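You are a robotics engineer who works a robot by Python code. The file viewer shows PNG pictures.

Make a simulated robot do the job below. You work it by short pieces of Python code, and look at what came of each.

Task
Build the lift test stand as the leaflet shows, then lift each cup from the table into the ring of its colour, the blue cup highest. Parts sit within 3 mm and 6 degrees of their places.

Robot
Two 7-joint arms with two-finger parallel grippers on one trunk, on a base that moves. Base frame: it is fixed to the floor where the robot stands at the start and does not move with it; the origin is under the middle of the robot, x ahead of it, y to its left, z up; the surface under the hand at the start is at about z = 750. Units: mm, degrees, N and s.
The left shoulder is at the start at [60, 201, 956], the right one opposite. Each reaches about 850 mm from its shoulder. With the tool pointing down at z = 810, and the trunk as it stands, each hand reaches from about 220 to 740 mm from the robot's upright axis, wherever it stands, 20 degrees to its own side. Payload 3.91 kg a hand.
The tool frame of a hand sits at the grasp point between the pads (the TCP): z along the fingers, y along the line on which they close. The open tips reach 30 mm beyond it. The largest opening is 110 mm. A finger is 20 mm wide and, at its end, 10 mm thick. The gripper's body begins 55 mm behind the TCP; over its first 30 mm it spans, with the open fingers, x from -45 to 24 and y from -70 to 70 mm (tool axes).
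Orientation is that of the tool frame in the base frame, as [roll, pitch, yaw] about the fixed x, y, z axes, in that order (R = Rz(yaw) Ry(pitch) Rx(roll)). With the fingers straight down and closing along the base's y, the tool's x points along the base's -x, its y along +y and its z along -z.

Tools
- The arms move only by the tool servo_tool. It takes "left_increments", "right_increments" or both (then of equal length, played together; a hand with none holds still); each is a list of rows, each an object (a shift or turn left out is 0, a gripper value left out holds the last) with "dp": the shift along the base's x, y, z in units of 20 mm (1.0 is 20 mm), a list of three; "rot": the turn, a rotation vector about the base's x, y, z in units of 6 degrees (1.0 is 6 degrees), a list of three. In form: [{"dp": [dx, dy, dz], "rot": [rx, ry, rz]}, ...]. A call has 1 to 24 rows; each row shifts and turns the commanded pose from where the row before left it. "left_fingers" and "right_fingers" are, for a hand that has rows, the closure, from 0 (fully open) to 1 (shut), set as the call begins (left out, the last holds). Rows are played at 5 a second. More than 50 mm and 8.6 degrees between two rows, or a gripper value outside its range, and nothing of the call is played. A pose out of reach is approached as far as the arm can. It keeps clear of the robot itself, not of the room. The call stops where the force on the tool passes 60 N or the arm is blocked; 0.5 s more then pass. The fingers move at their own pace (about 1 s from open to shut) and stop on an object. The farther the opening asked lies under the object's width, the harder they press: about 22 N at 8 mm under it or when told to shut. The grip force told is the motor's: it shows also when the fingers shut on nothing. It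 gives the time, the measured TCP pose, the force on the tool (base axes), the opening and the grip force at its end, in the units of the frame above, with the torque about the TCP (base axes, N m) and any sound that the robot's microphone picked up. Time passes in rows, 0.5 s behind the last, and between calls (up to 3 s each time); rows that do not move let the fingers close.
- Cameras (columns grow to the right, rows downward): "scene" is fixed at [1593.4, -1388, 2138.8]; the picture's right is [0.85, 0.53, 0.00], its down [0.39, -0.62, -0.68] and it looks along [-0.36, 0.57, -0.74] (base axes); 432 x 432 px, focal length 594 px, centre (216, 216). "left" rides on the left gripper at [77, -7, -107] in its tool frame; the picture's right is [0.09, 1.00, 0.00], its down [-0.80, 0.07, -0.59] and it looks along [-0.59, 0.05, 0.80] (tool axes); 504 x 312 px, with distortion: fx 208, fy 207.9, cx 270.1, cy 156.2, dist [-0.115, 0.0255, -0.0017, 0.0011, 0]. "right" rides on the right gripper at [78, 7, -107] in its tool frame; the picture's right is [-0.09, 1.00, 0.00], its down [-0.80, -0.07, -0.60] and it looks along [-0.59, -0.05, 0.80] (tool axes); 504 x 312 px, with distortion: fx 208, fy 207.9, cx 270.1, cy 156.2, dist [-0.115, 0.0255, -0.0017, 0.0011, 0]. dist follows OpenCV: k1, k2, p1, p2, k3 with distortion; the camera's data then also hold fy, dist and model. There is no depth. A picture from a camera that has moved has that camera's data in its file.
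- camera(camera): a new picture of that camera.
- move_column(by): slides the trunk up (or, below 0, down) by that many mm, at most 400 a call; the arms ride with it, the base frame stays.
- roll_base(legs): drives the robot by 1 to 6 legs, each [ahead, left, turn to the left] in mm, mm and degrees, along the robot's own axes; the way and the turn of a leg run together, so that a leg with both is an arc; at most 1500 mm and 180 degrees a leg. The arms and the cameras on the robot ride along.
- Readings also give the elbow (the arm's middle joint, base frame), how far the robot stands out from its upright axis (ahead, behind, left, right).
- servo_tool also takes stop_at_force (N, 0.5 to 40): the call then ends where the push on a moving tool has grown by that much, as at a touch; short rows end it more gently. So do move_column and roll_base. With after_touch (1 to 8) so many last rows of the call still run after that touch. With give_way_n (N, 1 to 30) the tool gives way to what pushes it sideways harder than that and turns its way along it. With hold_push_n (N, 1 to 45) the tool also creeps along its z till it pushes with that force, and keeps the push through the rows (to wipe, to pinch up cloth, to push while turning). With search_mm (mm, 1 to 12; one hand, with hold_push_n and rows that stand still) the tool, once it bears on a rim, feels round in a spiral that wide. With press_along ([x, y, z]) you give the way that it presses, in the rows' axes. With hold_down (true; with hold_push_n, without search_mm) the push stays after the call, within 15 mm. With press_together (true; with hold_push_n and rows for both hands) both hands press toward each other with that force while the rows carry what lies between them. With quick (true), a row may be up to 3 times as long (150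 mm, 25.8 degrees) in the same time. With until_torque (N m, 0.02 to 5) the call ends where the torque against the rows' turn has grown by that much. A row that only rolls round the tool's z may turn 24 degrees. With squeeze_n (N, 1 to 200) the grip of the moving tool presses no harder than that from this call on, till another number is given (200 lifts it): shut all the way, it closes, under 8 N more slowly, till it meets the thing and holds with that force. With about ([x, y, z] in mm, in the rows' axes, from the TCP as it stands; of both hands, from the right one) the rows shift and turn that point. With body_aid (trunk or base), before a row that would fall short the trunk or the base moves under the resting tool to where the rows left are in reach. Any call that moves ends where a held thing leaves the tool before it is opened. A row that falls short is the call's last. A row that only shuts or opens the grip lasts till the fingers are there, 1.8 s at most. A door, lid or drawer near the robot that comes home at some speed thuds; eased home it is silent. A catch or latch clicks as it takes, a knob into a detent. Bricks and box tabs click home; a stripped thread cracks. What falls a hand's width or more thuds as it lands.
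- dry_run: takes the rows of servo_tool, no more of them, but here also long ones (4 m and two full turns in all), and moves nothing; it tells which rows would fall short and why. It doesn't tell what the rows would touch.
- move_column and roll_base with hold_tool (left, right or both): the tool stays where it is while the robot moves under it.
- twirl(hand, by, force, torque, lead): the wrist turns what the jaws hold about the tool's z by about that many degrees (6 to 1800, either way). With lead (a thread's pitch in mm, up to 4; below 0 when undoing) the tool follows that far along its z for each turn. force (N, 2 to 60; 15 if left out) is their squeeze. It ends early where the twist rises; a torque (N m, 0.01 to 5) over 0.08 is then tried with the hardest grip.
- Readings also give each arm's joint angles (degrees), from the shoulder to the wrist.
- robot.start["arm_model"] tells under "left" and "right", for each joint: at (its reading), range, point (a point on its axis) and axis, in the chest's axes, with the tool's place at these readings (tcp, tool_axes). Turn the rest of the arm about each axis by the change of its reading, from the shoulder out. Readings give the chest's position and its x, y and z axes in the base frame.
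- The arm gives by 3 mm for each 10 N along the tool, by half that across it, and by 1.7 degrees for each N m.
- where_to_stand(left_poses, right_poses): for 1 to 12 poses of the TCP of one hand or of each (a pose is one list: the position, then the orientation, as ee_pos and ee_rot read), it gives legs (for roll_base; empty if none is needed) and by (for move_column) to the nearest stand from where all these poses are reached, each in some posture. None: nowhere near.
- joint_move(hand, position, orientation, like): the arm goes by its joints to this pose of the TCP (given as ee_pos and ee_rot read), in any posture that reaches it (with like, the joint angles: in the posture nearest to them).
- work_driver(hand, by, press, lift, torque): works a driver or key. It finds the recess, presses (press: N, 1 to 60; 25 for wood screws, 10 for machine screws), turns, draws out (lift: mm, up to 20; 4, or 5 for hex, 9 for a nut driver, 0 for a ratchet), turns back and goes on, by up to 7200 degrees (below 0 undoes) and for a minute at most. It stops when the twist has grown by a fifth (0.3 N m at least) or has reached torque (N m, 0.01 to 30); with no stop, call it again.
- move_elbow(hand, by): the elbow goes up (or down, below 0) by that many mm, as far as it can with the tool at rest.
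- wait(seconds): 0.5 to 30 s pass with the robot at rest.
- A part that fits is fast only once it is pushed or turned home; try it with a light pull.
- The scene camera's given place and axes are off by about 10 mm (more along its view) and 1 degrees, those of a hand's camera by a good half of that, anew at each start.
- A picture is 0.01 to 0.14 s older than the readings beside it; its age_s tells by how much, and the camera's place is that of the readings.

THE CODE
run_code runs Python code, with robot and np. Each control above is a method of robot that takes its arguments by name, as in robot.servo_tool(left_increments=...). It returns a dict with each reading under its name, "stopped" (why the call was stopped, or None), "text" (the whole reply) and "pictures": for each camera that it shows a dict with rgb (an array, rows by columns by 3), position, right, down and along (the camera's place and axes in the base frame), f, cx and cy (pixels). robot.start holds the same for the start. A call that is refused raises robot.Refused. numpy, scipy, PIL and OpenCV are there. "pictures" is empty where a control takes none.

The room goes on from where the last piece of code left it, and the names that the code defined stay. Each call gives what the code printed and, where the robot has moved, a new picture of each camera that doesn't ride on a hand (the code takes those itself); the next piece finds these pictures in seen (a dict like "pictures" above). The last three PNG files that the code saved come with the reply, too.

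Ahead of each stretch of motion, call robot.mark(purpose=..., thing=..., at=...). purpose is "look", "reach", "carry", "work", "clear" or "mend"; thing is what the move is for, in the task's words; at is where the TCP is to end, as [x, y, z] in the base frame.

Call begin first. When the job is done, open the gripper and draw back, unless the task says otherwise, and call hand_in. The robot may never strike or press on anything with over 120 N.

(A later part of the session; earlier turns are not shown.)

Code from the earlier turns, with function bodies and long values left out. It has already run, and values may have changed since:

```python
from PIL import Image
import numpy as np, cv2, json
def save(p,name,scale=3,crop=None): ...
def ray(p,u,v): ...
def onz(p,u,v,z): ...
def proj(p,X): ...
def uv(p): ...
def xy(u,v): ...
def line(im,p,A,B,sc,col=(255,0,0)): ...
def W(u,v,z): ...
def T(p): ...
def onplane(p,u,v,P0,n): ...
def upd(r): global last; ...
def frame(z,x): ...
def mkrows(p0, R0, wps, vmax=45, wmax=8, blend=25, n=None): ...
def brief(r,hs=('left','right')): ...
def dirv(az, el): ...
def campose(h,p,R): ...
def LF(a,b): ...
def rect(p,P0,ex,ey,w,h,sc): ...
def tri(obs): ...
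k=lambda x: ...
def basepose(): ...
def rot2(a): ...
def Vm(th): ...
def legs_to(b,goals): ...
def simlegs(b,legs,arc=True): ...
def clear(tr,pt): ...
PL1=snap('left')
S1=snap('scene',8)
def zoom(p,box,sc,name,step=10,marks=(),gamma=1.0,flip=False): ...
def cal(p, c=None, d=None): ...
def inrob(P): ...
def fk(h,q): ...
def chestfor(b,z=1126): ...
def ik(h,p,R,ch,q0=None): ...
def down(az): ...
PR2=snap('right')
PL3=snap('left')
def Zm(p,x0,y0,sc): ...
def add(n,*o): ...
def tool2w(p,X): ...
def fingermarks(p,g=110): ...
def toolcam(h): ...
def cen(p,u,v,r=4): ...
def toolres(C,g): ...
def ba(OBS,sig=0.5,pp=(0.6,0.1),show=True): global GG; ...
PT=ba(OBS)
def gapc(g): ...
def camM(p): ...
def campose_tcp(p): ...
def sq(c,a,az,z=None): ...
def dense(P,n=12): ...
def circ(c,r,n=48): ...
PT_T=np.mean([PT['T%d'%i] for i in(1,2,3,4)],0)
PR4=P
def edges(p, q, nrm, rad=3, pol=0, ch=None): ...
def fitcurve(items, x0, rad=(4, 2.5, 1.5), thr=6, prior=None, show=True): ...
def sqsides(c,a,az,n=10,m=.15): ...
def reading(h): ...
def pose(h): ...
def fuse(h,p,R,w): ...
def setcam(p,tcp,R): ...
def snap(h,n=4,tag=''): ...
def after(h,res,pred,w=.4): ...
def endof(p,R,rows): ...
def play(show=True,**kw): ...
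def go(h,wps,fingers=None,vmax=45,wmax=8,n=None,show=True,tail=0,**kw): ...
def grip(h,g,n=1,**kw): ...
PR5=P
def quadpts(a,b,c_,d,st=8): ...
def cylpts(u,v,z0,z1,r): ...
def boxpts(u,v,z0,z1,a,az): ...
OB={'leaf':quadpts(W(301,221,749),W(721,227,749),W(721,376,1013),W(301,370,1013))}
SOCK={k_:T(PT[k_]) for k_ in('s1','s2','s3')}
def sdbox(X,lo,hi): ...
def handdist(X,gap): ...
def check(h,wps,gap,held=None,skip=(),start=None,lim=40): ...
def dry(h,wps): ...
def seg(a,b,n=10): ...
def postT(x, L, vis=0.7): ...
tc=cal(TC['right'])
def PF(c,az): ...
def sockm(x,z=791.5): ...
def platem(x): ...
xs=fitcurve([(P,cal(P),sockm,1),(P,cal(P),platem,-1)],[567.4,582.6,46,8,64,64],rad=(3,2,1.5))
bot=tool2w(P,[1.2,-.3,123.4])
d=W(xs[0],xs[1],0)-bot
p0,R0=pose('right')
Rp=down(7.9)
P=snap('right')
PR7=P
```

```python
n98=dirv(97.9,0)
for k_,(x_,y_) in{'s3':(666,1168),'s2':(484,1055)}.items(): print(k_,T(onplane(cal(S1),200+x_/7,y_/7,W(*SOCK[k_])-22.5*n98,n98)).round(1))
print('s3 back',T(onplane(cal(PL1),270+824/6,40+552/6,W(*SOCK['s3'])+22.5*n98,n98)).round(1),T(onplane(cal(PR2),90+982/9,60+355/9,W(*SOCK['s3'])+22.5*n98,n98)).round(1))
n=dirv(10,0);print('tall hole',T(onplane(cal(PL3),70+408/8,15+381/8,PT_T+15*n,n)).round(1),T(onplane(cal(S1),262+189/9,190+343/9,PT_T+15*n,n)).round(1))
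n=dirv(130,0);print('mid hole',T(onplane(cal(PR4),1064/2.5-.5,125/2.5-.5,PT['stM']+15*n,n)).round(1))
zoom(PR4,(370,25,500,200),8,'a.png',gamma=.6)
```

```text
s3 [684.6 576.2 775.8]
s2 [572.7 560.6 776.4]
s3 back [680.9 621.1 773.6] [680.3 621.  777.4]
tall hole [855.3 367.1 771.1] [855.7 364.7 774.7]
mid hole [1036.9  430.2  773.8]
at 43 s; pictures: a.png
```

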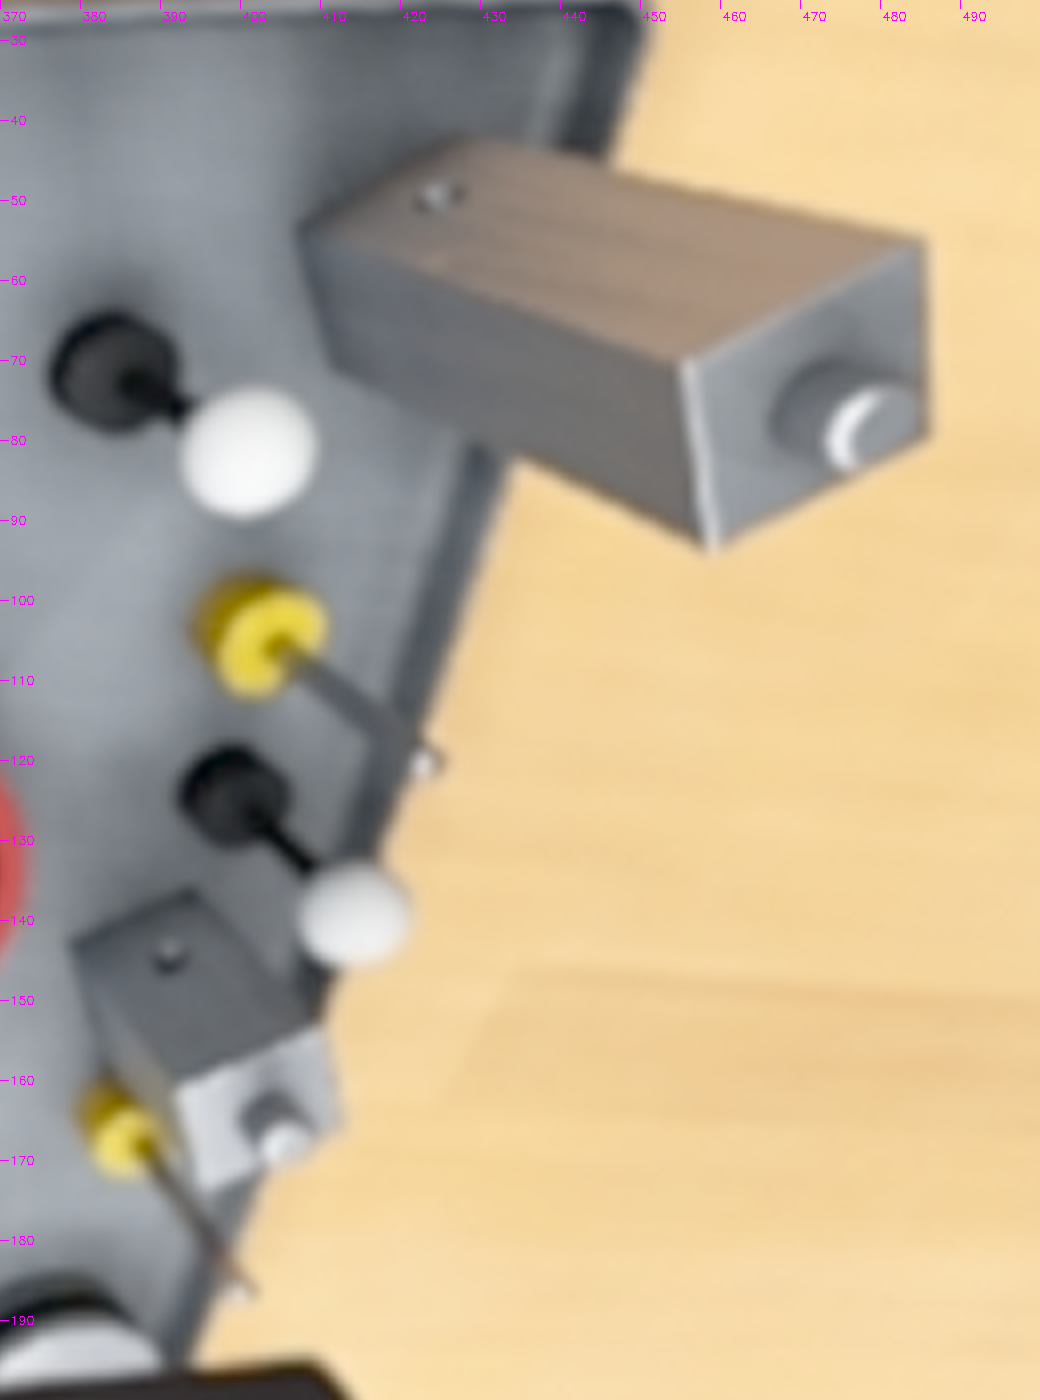

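```python
robot.mark(purpose='clear',thing='tall post',at=(pose('right')[0]+[0,0,60]).tolist())
grip('right',54)
P=snap('right');PR8=P
def topT(x):
    F=lambda a,b:np.array([x[0]+a*np.cos(np.radians(x[3]))-b*np.sin(np.radians(x[3])),x[1]+b*np.cos(np.radians(x[3]))+a*np.sin(np.radians(x[3])),x[2]])
    return [seg(F(15,-11),F(15,11)),seg(F(-15,-13),F(-15,-8),4),seg(F(-15,8),F(-15,13),4),seg(F(-11,15),F(11,15)),seg(F(-11,-15),F(11,-15))]
for p in(PR7,PR8):
    xt=fitcurve([(p,tc,topT)],[.5,0,-6.6,0],rad=(3,2,1.5))
    def sm(x):
        h=22.5;F=lambda a,b:np.array([x[0]+a,x[1]+b,x[2]]);return [seg(F(h,-18),F(h,18)),seg(F(h-3,h),F(0,h)),seg(F(h-3,-h),F(-5,-h))]
    xk=fitcurve([(p,tc,sm,1)],[1,0,93.5],rad=(3,2,1.5))
zoom(P,(200,40,350,200),8,'a.png',gamma=.6,marks=[proj(tc,L) for L in topT(xt)])
M4=np.array([W(1047,419,0)+15*dirv(130,0)+15*dirv(220,0)])[0];n=dirv(130,0)
print([T(onplane(cal(PR4),*q,M4,n)).round(1) for q in[(424.5,49.5),(406.9,53.5),(455.5,70.2)]])
```

```text
off [-0.1  0.4 -0.2]t 44.2 stopped: None
  right [947.3, 2.4, 885.0] [-179.9, -0.1, -11.5] uvz [565.8 583.9 885. ] F [-0.3, -0.2, -0.7] M [0.0, 0.0, -0.01] gap 53.9 g 0.1 
    q [37.6, 30.9, -25.8, 104.3, 5.0, 30.3, 19.8] elb [ 705.  655. 1363.]
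  | right joints allow a turn about the tool's z of: [200.0, -240.0]
  | stops so far: 1
fit [-0.02 -0.2  -6.1  -0.03] n [38] med 0.13
fit [7.200e-01 7.000e-02 9.434e+01] n [30] med 0.11
fit [ 0.11 -0.67 -4.88 -0.59] n [38] med 0.22
fit [ 1.000e+00 -5.000e-02  9.445e+01] n [30] med 0.11
[array([1036.8,  430. ,  772.9]), array([1025.5,  420.5,  756.4]), array([1025.8,  420.8,  847.5])]
at 44 s; pictures: scene, a.png
```

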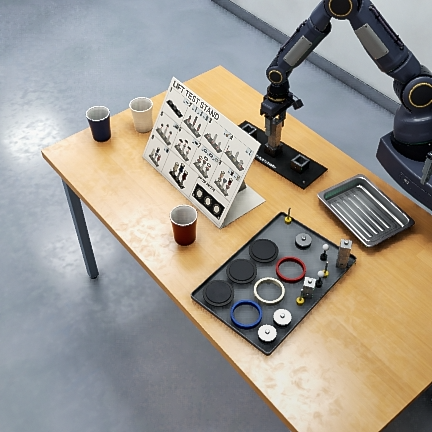

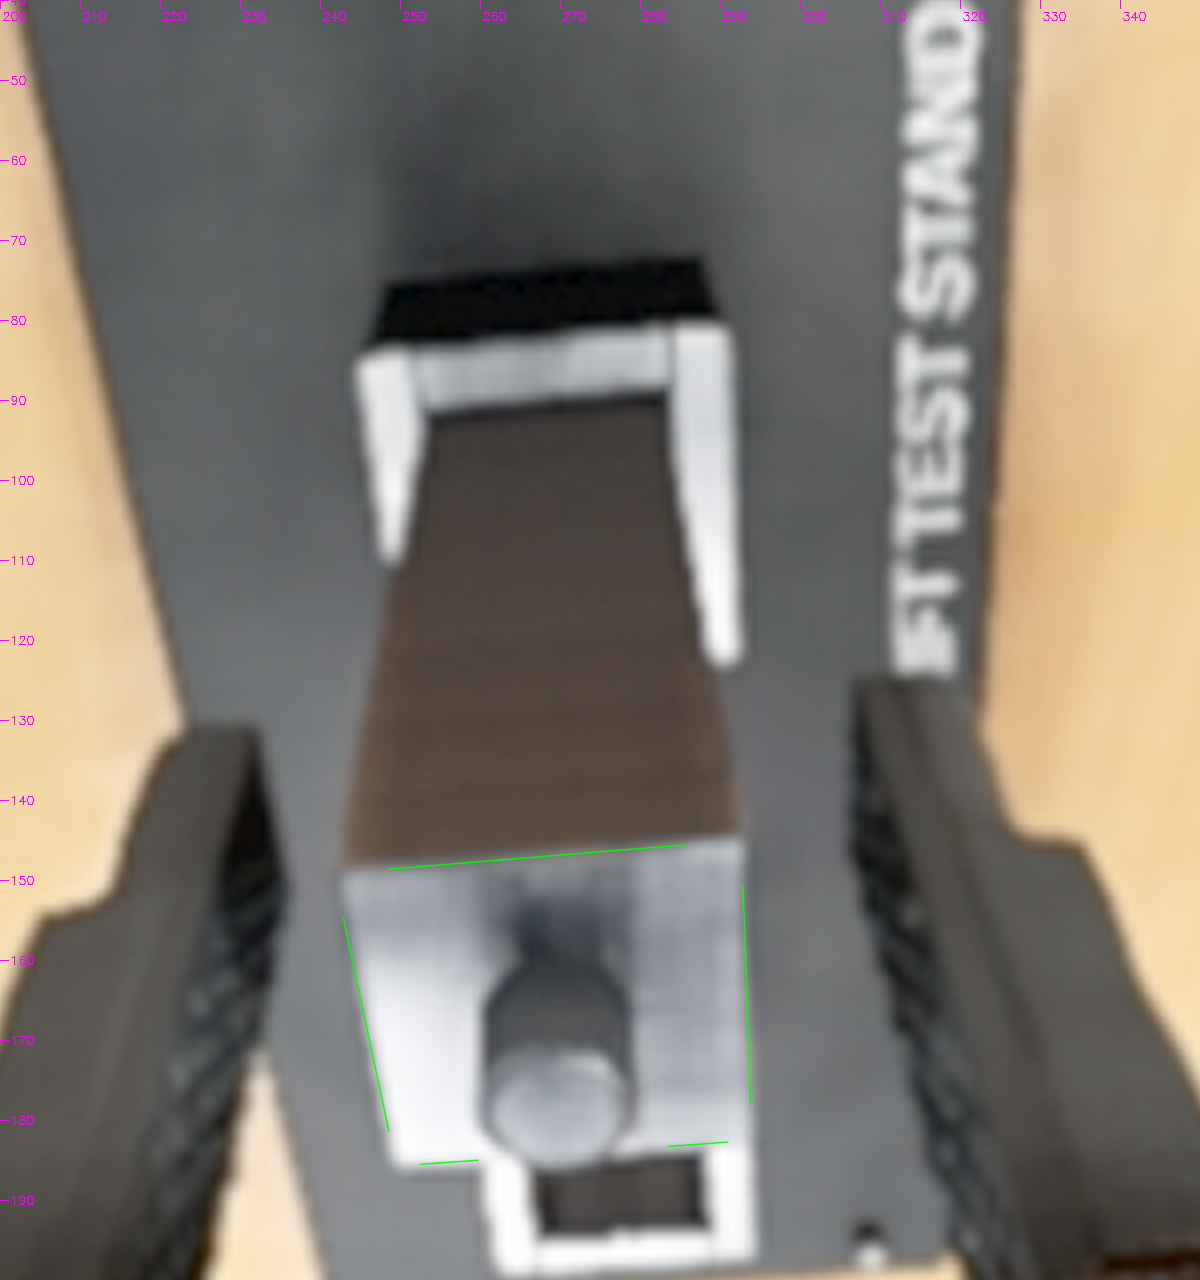

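```python
OB['T']=np.r_[boxpts(567.3,582.6,790,891,30,8),cylpts(567.3,582.6,891,900,5)]
p0,R0=pose('right');mp=W(1046.8,419,845.5)
wps=[(p0+[0,0,62],R0),(W(680,570,960),down(12)),(W(950,460,935),down(34)),(mp+[0,0,58],down(40))]
check('right',wps,54,skip=())
if dry('right',wps):
    robot.mark(purpose='reach',thing='medium post',at=(mp+[0,0,-3]).tolist())
    go('right',wps)
    P=snap('right');PR9=P
    x=fitcurve([(P,cal(P),lambda x:sqsides(W(*x[:2],845.5),x[2],x[3]))],[1046.8,419,30,40])
    zoom(P,(170,30,370,210),7,'a.png',gamma=.7,marks=[proj(cal(P),L) for L in sqsides(W(*x[:2],845.5),x[2],x[3])]);save(P,'b.png',2.5)
```

```text
clearance {('T', 'fing'): (11, [566.0, 583.0, 886.0]), ('M', 'fing'): (22, [1041.0, 422.0, 905.0])}
dry: every row is in reach
  off [-0.6 -0.1 -3.7]t 48.4 stopped: None
  right [1345.9, -312.7, 899.8] [-179.8, 0.3, 20.7] uvz [1046.3  418.7  899.8] F [0.7, -0.3, -0.5] M [-0.01, -0.02, -0.02] gap 53.9 g 0.0 
    q [-32.8, 52.3, -17.9, 104.5, -9.4, 32.2, 78.7] elb [ 967.  568. 1370.]
  | right joints allow a turn about the tool's z of: [150.0, -290.0]
  | stops so far: 1
fit [1045.29  418.68   29.14   39.45] n [38] med 0.18
at 48 s; pictures: scene, a.png, b.png
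```

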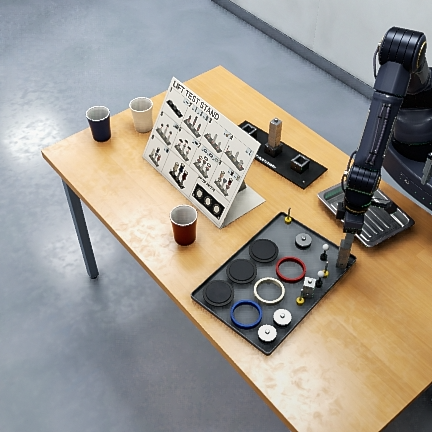

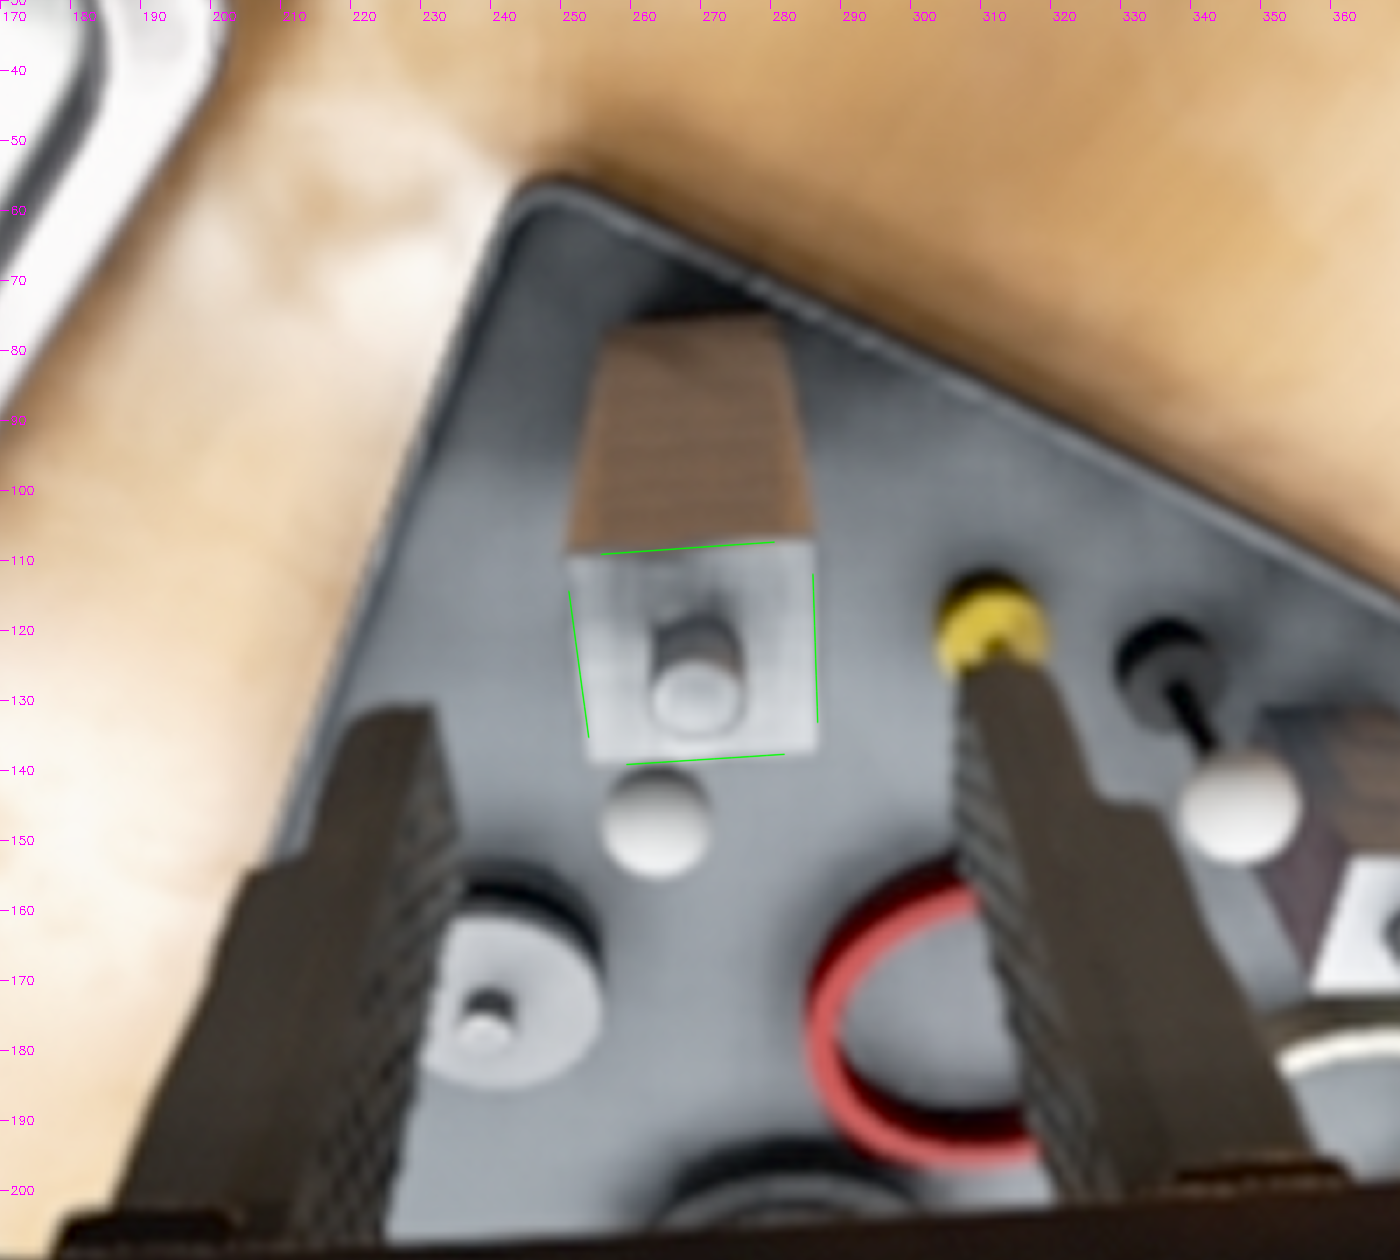

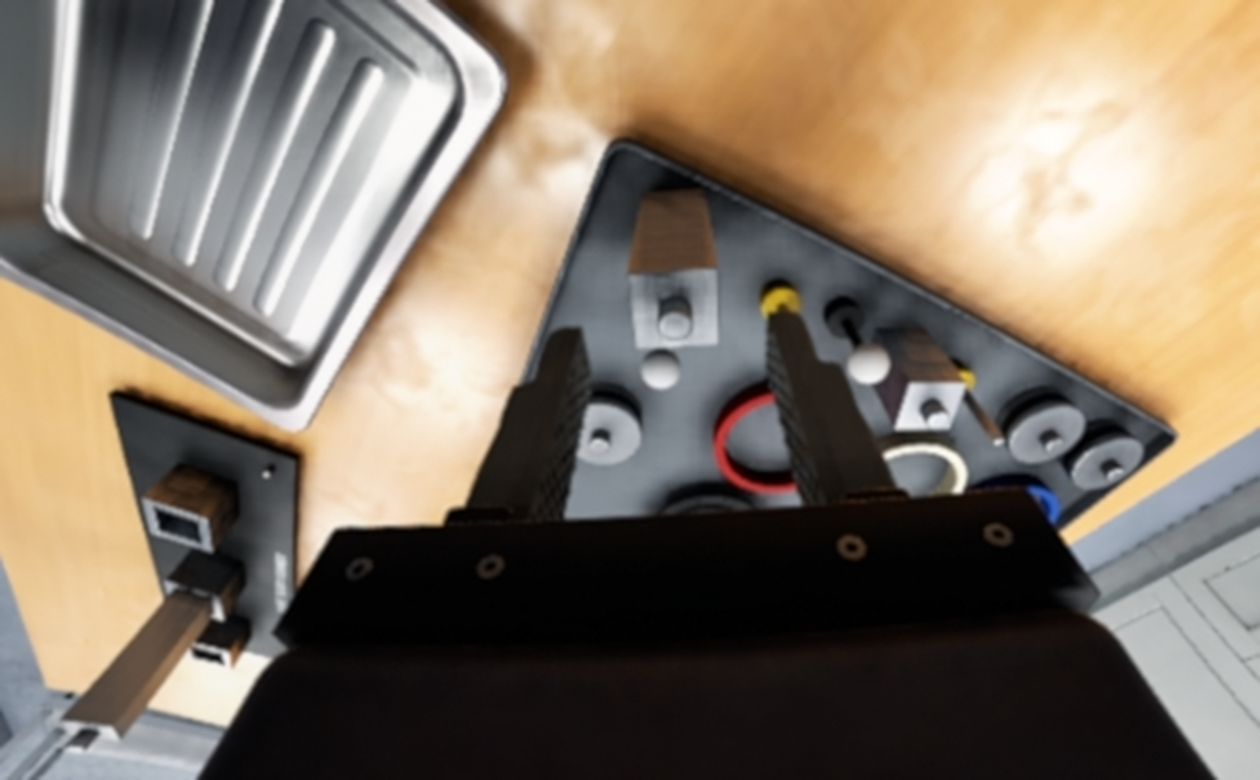

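```python
gp=W(1045.8,418.8,843)
go('right',[(gp,down(39.6))],vmax=25)
r_=grip('right',0)
assert 27<r_['right_finger_gap']<32
P=snap('right');PR10=P
del OB['M']
p0,R0=pose('right');s3=SOCK['s3']
wps=[(p0+[0,0,72],R0),(W(900,490,922),down(28)),(W(715,590,912),down(10)),(W(s3[0],s3[1],893),down(7.9))]
check('right',wps,30,held=([-15,-15,-3],[15,15,88]))
if dry('right',wps):
    robot.mark(purpose='carry',thing='medium post',at=W(s3[0],s3[1],848).tolist())
    go('right',wps)
    P=snap('right');PR11=P
    xt=fitcurve([(P,tc,topT)],[0,0,-2.5,0],rad=(3,2,1.5),prior=[3,1,.5,1])
    xs=fitcurve([(P,cal(P),sockm,1)],[s3[0],s3[1],45,7.9],rad=(3,2,1.5))
    print(T(tool2w(P,xt[:3])),T(tool2w(P,xt[:3]+[0,0,90])))
    Image.fromarray(np.hstack([zoom(PR10,(225,60,315,200),8,None,gamma=.6),zoom(P,(225,60,315,200),8,None,gamma=.5,marks=[proj(cal(P),L) for L in sockm(xs)]+[proj(tc,L) for L in topT(xt)+[seg(xt[:3]+[15,-15,90],xt[:3]+[15,-8,90])]])])).save('a.png')
```

```text
off [ 0.4 -1.1  1.4]t 49.5 stopped: None
  right [1345.9, -313.5, 844.4] [179.9, -0.3, 20.2] uvz [1046.5  417.9  844.4] F [-0.1, 0.2, 0.5] M [0.0, 0.04, -0.01] gap 53.9 g 0.1 
    q [-29.4, 60.5, -17.2, 103.1, -8.6, 24.7, 78.1] elb [ 982.  536. 1331.]
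  | right joints allow a turn about the tool's z of: [150.0, -290.0]
  | stops so far: 1
  off [-1.1 -0.  -0.1]t 50.5 stopped: None
  right [1344.5, -312.7, 843.2] [180.0, -0.3, 20.2] uvz [1045.   418.2  843.2] F [0.4, 0.7, 0.1] M [0.03, -0.01, -0.02] gap 29.7 g 22.3 
    q [-29.4, 60.4, -17.2, 103.1, -8.6, 25.0, 78.1] elb [ 983.  536. 1333.]
  | right joints allow a turn about the tool's z of: [150.0, -290.0]
  | stops so far: 1
clearance {('s3', 'held'): (15, [682.0, 599.0, 893.0]), ('b1', 'held'): (19, [1013.0, 434.0, 917.0]), ('b1', 'fing'): (32, [1045.0, 419.0, 844.0]), ('p2', 'held'): (35, [1045.0, 419.0, 854.0]), ('pan', 'held'): (39, [803.0, 542.0, 917.0])}
dry: every row is in reach
  off [-0.2  1.8 -1.1]t 54.3 stopped: None
  right [1061.8, -20.5, 891.9] [179.9, 0.0, -11.5] uvz [681.4 600.2 891.9] F [-0.2, -0.9, -2.6] M [-0.04, 0.01, 0.0] gap 29.7 g 21.8 
    q [25.5, 23.5, -26.7, 126.4, -8.7, 17.2, 41.0] elb [ 740.  670. 1398.]
  | right joints allow a turn about the tool's z of: [200.0, -260.0]
  | stops so far: 1
fit [-1.66 -0.19 -1.55  0.19] n [37] med 0.15
fit [679.6  598.2   45.15   8.03] n [30] med 0.1
[680.30281552 599.36876525 894.36517162] [680.33368405 599.28986947 804.3652115 ]
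at 54 s; pictures: scene, a.png
```

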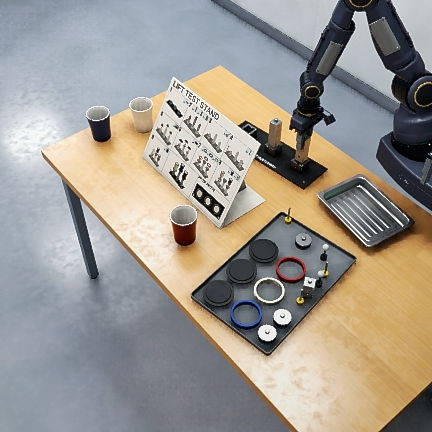

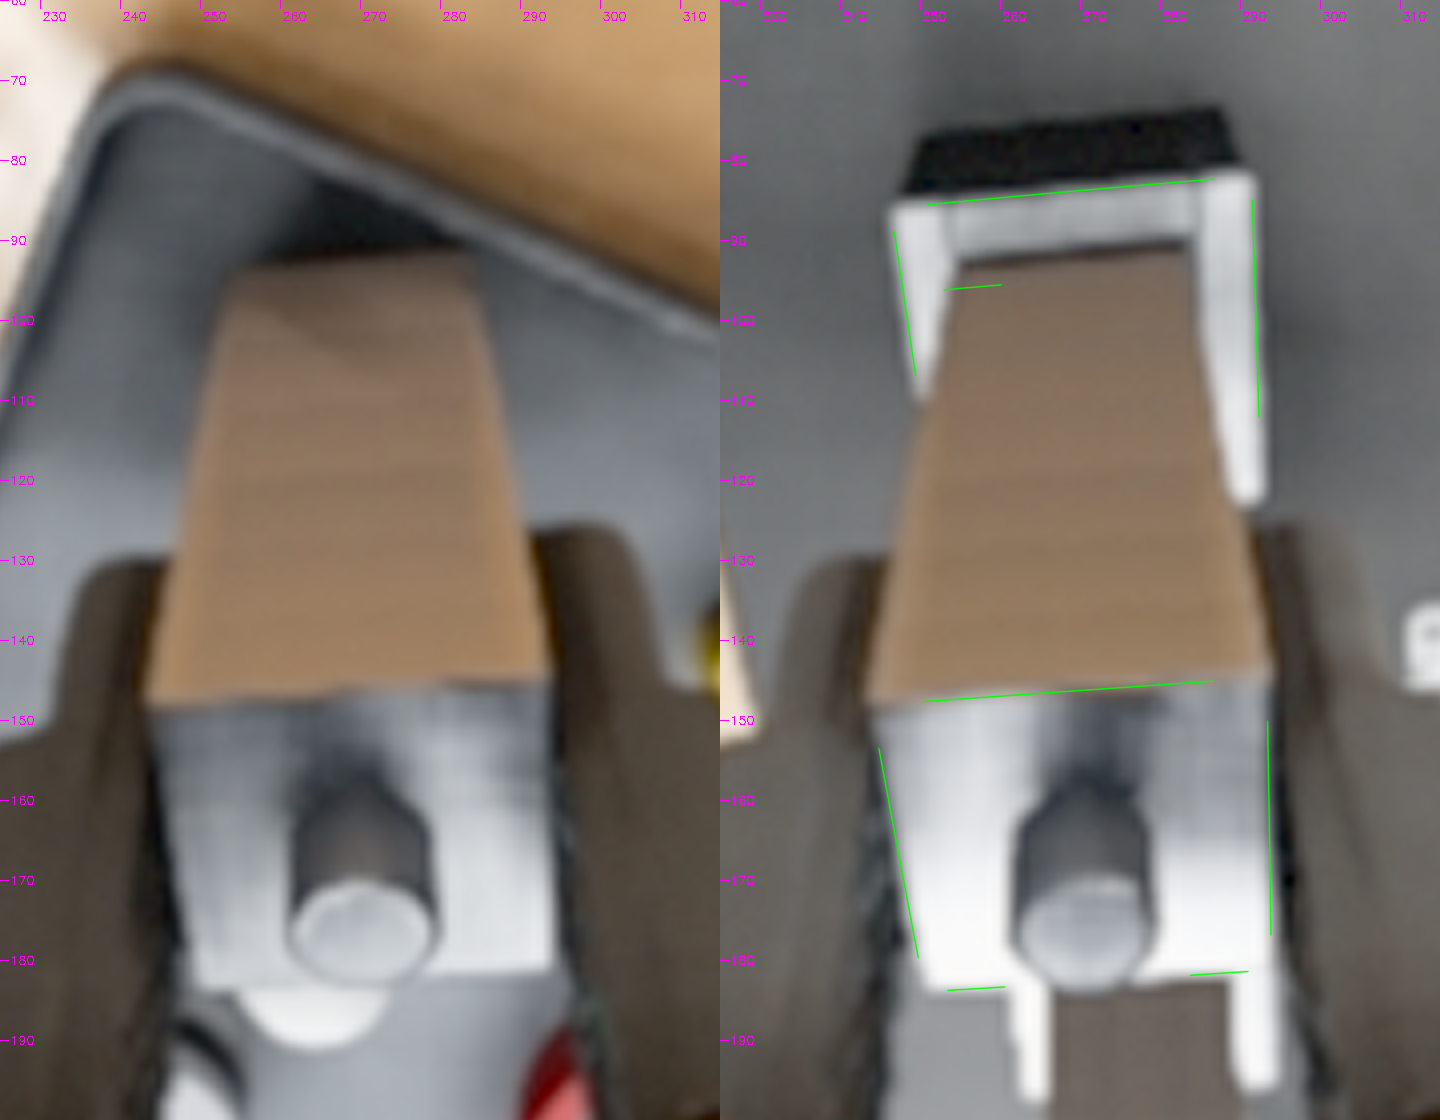

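```python
p0,R0=pose('right');d=-3.0*dirv(8,0)-0.9*dirv(98,0)
go('right',[(p0+d+[0,0,-10],down(7.9))],n=2)
P=snap('right');PR12=P
xs=fitcurve([(P,cal(P),sockm,1)],[s3[0],s3[1],45,7.9],rad=(3,2,1.5))
print('bottom',T(tool2w(P,[.9,-.2,87.5])))
zoom(P,(235,65,305,130),14,'a.png',gamma=.5)
```

```text
off [ 3.  -0.8  0.8]t 55.0 stopped: None
  right [1061.9, -22.5, 883.6] [179.9, -0.5, -11.4] uvz [682.2 598.4 883.6] F [2.9, 0.0, -1.9] M [-0.03, -0.17, 0.05] gap 29.7 g 21.8 
    q [27.8, 25.5, -25.0, 125.6, -7.7, 16.2, 39.8] elb [ 736.  664. 1388.]
  | right joints allow a turn about the tool's z of: [200.0, -270.0]
  | stops so far: 1
fit [680.91 598.45  45.15   8.06] n [30] med 0.04
bottom [683.41335186 598.94376145 795.82001313]
at 55 s; pictures: scene, a.png
```

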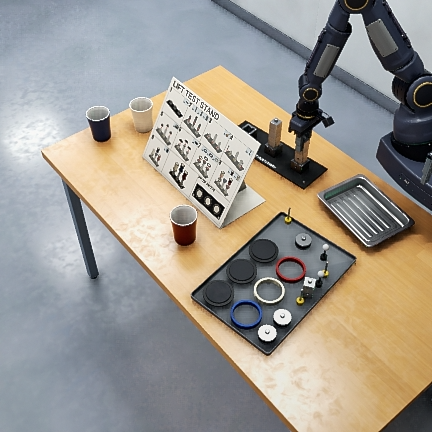

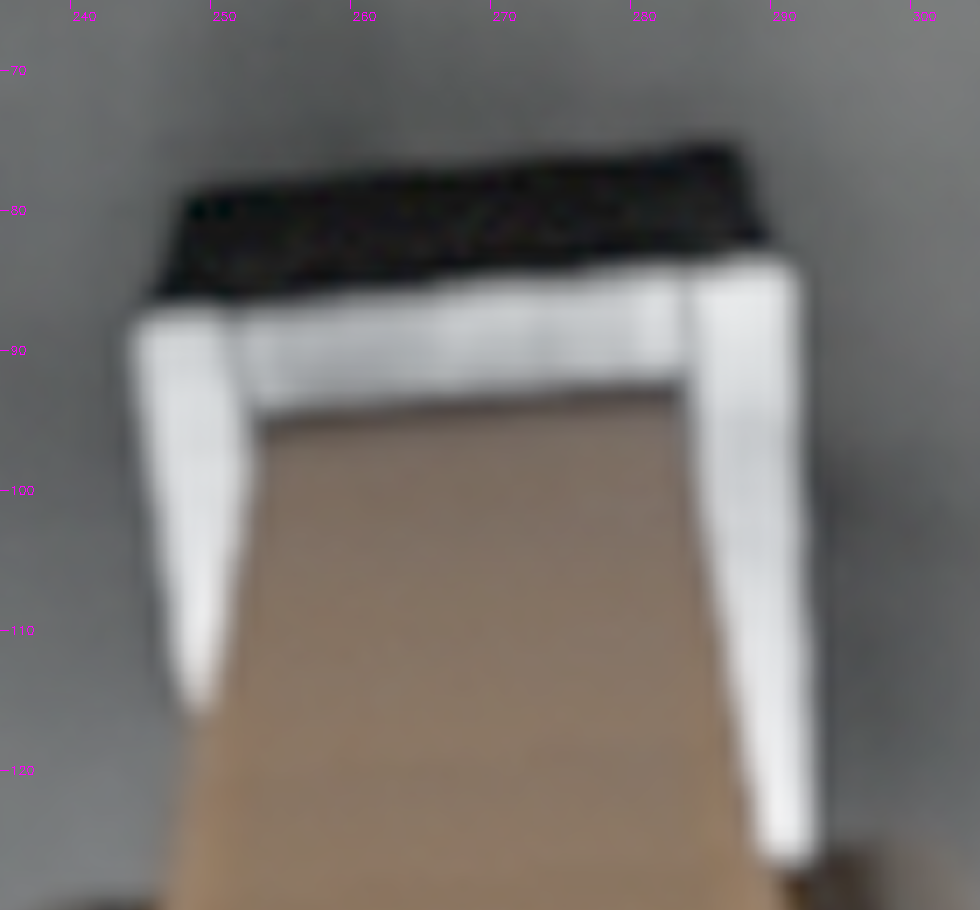

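```python
d=2.7*dirv(8,0)+0.3*dirv(98,0)
rows=[{'dp':((d+[0,0,-2])/20).tolist()}]+[{'dp':[0,0,-.25]}]*6+[{'dp':[0,0,-.15]}]*4
r_=play(right_increments=rows,stop_at_force=7)
P=snap('right');PR13=P
xs=fitcurve([(P,cal(P),sockm,1)],[s3[0],s3[1],45,7.9],rad=(3,2,1.5));xt=fitcurve([(P,tc,topT)],[0,0,-2.5,0],rad=(3,2,1.5));xk=fitcurve([(P,tc,sm,1)],[0,0,P['tcp'][2]-791],rad=(3,2,1.5))
zoom(P,(225,65,315,200),8,'a.png',gamma=.5)
```

```text
off [-2.5 -0.2 10.8]t 57.3 stopped: stopped in row 9 (right hand): the force on the tool changed by as much as was asked; the commanded pose now lies on the row's line, as far along as the tool got
  right [1061.8, -22.5, 850.1] [180.0, -0.1, -11.4] uvz [682.1 598.3 850.1] F [-0.6, -0.4, -0.2] M [0.01, 0.01, 0.01] gap 29.7 g 22.0 
    q [30.8, 31.7, -22.8, 124.9, -6.5, 10.1, 39.2] elb [ 717.  642. 1363.]
  | right joints allow a turn about the tool's z of: [210.0, -270.0]
  | stops so far: 1
  | stopped in row 9 (right hand): the force on the tool changed by as much as was asked; the commanded pose now lies on the row's line, as far along as the tool got
fit [680.42 598.49  44.79   8.1 ] n [29] med 0.11
fit [-1.72 -0.18 -1.56  0.2 ] n [38] med 0.25
fit [-2.05 -0.53 59.44] n [30] med 0.01
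at 57 s; pictures: scene, a.png
```

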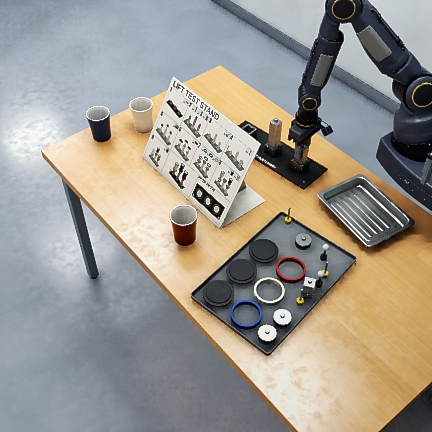

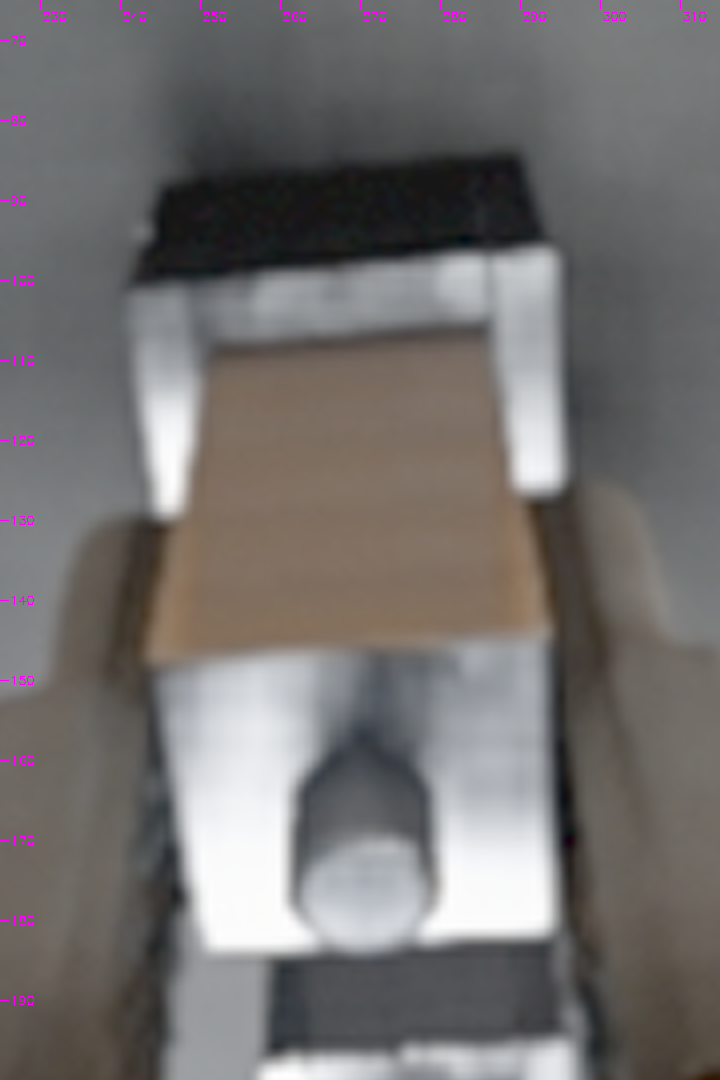

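```python
robot.mark(purpose='clear',thing='medium post',at=(pose('right')[0]+[0,0,50]).tolist())
grip('right',48,show=False)
OB['Mp']=np.r_[boxpts(681,598.5,790,852,30,8),cylpts(681,598.5,852,861,5)]
p0,R0=pose('right');sp=W(1059.7,271.3,805.5)
wps=[(p0+[0,0,55],R0),(W(760,560,915),down(25)),(W(1020,320,895),down(112)),(sp+[0,0,62],down(126))]
check('right',wps,48)
if dry('right',wps):
    robot.mark(purpose='reach',thing='short post',at=(sp+[0,0,15]).tolist())
    go('right',wps)
    P=snap('right');PR14=P
    x=fitcurve([(P,cal(P),lambda x:sqsides(W(*x[:2],805.5),x[2],x[3]))],[1059.7,271.3,30,36])
    zoom(P,(170,30,370,210),7,'a.png',gamma=.7,marks=[proj(cal(P),L) for L in sqsides(W(*x[:2],805.5),x[2],x[3])]);save(P,'b.png',2.5)
```

```text
clearance {('Mp', 'fing'): (9, [682.0, 599.0, 880.0]), ('S', 'fing'): (25, [1060.0, 271.0, 868.0]), ('b2', 'fing'): (28, [1056.0, 276.0, 870.0]), ('s3', 'fing'): (29, [682.0, 599.0, 851.0]), ('p3', 'fing'): (34, [1060.0, 271.0, 868.0])}
dry: every row is in reach
  off [ 1.1 -0.6  0. ]t 62.7 stopped: None
  right [1310.8, -456.8, 867.5] [179.6, 0.2, 106.4] uvz [1060.9  271.1  867.5] F [-0.7, 0.3, 0.2] M [-0.01, -0.03, -0.01] gap 47.7 g 0.0 
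    q [-11.8, 69.1, 4.0, 66.3, -29.2, 53.1, -3.2] elb [ 923.  484. 1261.]
  | right joints allow a turn about the tool's z of: [220.0, -180.0]
  | stops so far: 1
fit [1060.45  270.63   29.92   35.57] n [40] med 0.12
at 63 s; pictures: scene, a.png, b.png
```

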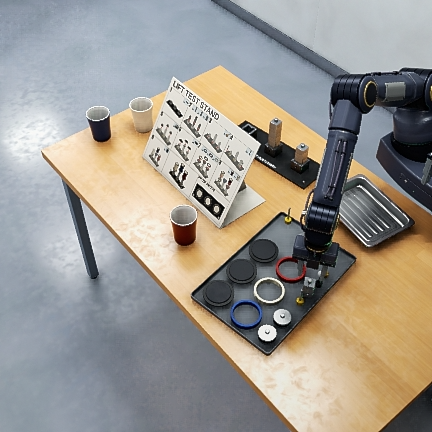

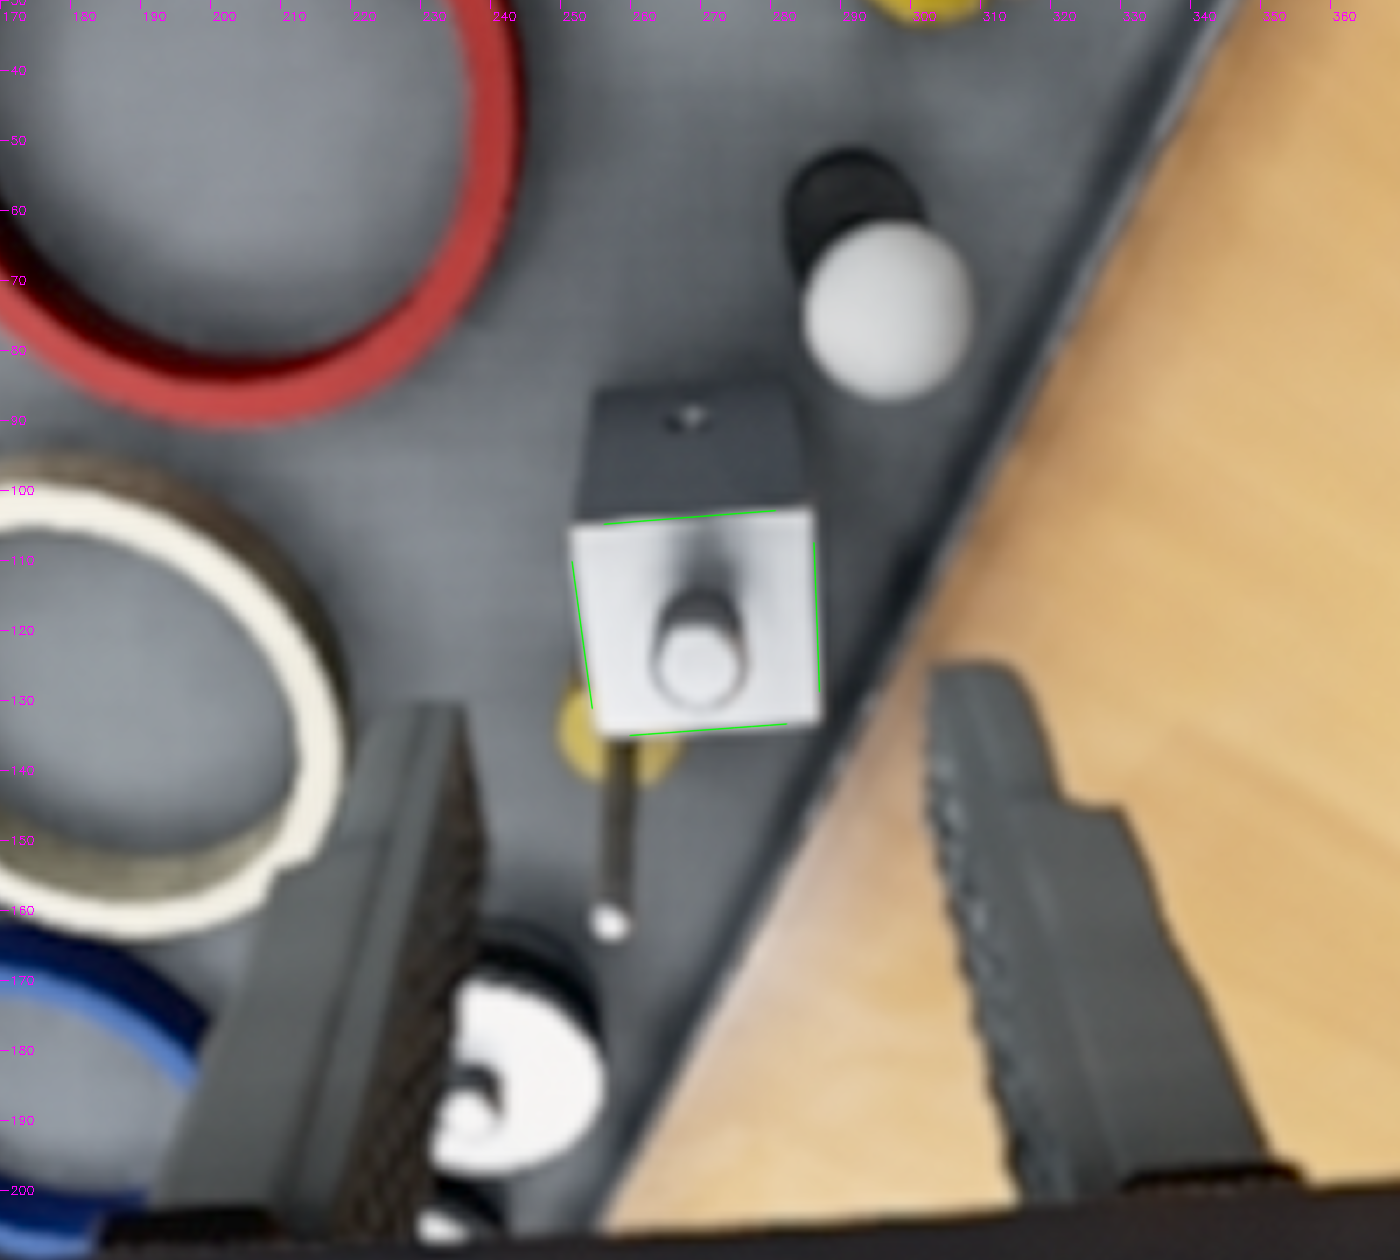

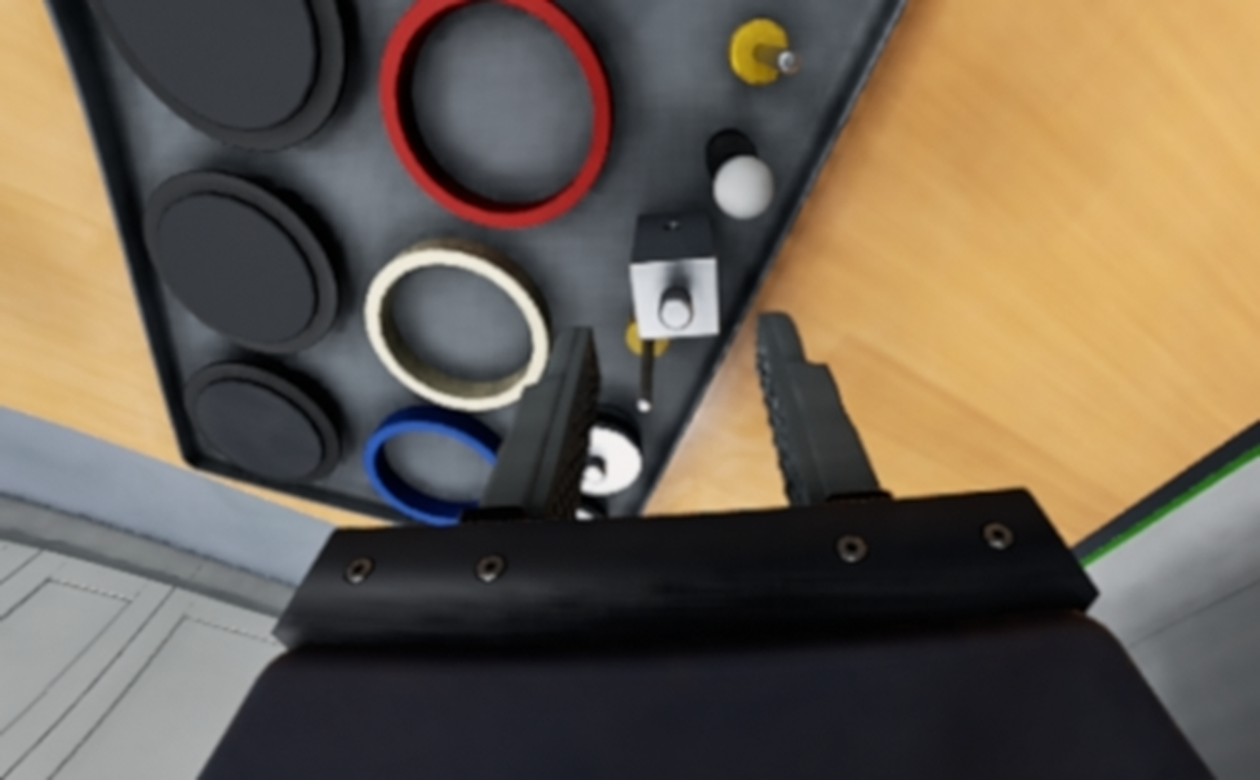

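```python
gp=W(x[0],x[1],820.5)
go('right',[(gp,down(90+x[3]))],vmax=25)
r_=grip('right',0)
assert 27<r_['right_finger_gap']<32
P=snap('right');PR15=P
del OB['S']
p0,R0=pose('right');s1=SOCK['s1']
wps=[(p0+[0,0,85],R0),(W(800,490,915),down(105)),(W(560,510,905),down(98)),(W(470,545,895),down(98)),(W(s1[0]-.5,s1[1]-.3,875),down(98))]
check('right',wps,30,held=([-15,-15,15],[15,15,71]))
if dry('right',wps):
    robot.mark(purpose='carry',thing='short post',at=W(s1[0],s1[1],826).tolist())
    go('right',wps)
    P=snap('right');PR16=P
    xt=fitcurve([(P,tc,topT)],[0,0,15,0],rad=(3,2,1.5),prior=[3,1,.5,1])
    xs=fitcurve([(P,cal(P),sockm,1)],[s1[0],s1[1],45,98],rad=(3,2,1.5))
    print(T(tool2w(P,xt[:3])),T(tool2w(P,xt[:3]+[0,0,56])))
    Image.fromarray(np.hstack([zoom(PR15,(225,60,315,200),8,None,gamma=.6),zoom(P,(225,60,315,200),8,None,gamma=.5,marks=[proj(cal(P),L) for L in sockm(xs)]+[proj(tc,L) for L in topT(xt)+[seg(xt[:3]+[15,-15,56],xt[:3]+[15,-8,56])]])])).save('a.png');save(P,'b.png',2.5)
```

```text
off [-0.3 -0.1 -0.6]t 64.0 stopped: None
  right [1309.9, -457.2, 819.9] [-179.8, 0.2, 106.5] uvz [1060.2  270.4  819.9] F [-0.3, -0.3, 0.1] M [-0.02, 0.0, 0.0] gap 47.7 g 0.2 
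    q [-10.4, 74.8, 3.8, 64.3, -31.5, 49.4, -2.1] elb [ 926.  474. 1228.]
  | right joints allow a turn about the tool's z of: [210.0, -180.0]
  | stops so far: 1
  off [-0.1 -0.1 -0.2]t 65.1 stopped: None
  right [1310.0, -457.2, 820.1] [-179.8, 0.1, 106.5] uvz [1060.3  270.4  820.1] F [0.0, 0.4, -0.1] M [-0.01, 0.02, 0.02] gap 29.7 g 22.2 
    q [-10.4, 74.8, 3.9, 64.2, -31.5, 49.6, -2.1] elb [ 927.  473. 1229.]
  | right joints allow a turn about the tool's z of: [210.0, -180.0]
  | stops so far: 1
clearance {('p3', 'held'): (9, [1060.0, 270.0, 820.0]), ('s1', 'held'): (14, [453.0, 567.0, 875.0]), ('b2', 'held'): (15, [1060.0, 270.0, 820.0]), ('b2', 'fing'): (17, [1060.0, 270.0, 820.0]), ('p3', 'fing'): (22, [1060.0, 270.0, 820.0]), ('T', 'fing'): (25, [513.0, 528.0, 900.0]), ('T', 'held'): (29, [532.0, 521.0, 902.0]), ('b1', 'held'): (33, [968.0, 348.0, 908.0]), ('p1', 'held'): (34, [863.0, 437.0, 913.0]), ('p2', 'held'): (38, [1028.0, 298.0, 906.0])}
dry: every row is in reach
  off [ 0.1 -1.   0.3]t 70.1 stopped: None
  right [835.7, 22.4, 875.3] [179.9, 0.1, 78.7] uvz [453.9 565.8 875.3] F [0.3, 0.9, -1.5] M [-0.02, 0.02, 0.02] gap 29.7 g 22.4 
    q [63.9, 39.8, 2.1, 78.2, -14.7, 44.9, -61.9] elb [ 633.  699. 1301.]
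  | right joints allow a turn about the tool's z of: [280.0, -130.0]
  | stops so far: 1
fit [-1.3  -0.26 15.69  0.34] n [37] med 0.17
numpy/_core/fromnumeric.py:3860: RuntimeWarning: Mean of empty slice.
  return _methods._mean(a, axis=axis, dtype=dtype,
numpy/_core/_methods.py:144: RuntimeWarning: invalid value encountered in scalar divide
  ret = ret.dtype.type(ret / rcount)
fit [442.67 649.64  45.7   97.72] n [0] med nan
[453.20515295 564.98129109 859.28434414] [453.25560157 564.95822885 803.28437161]
at 70 s; pictures: scene, a.png, b.png
```

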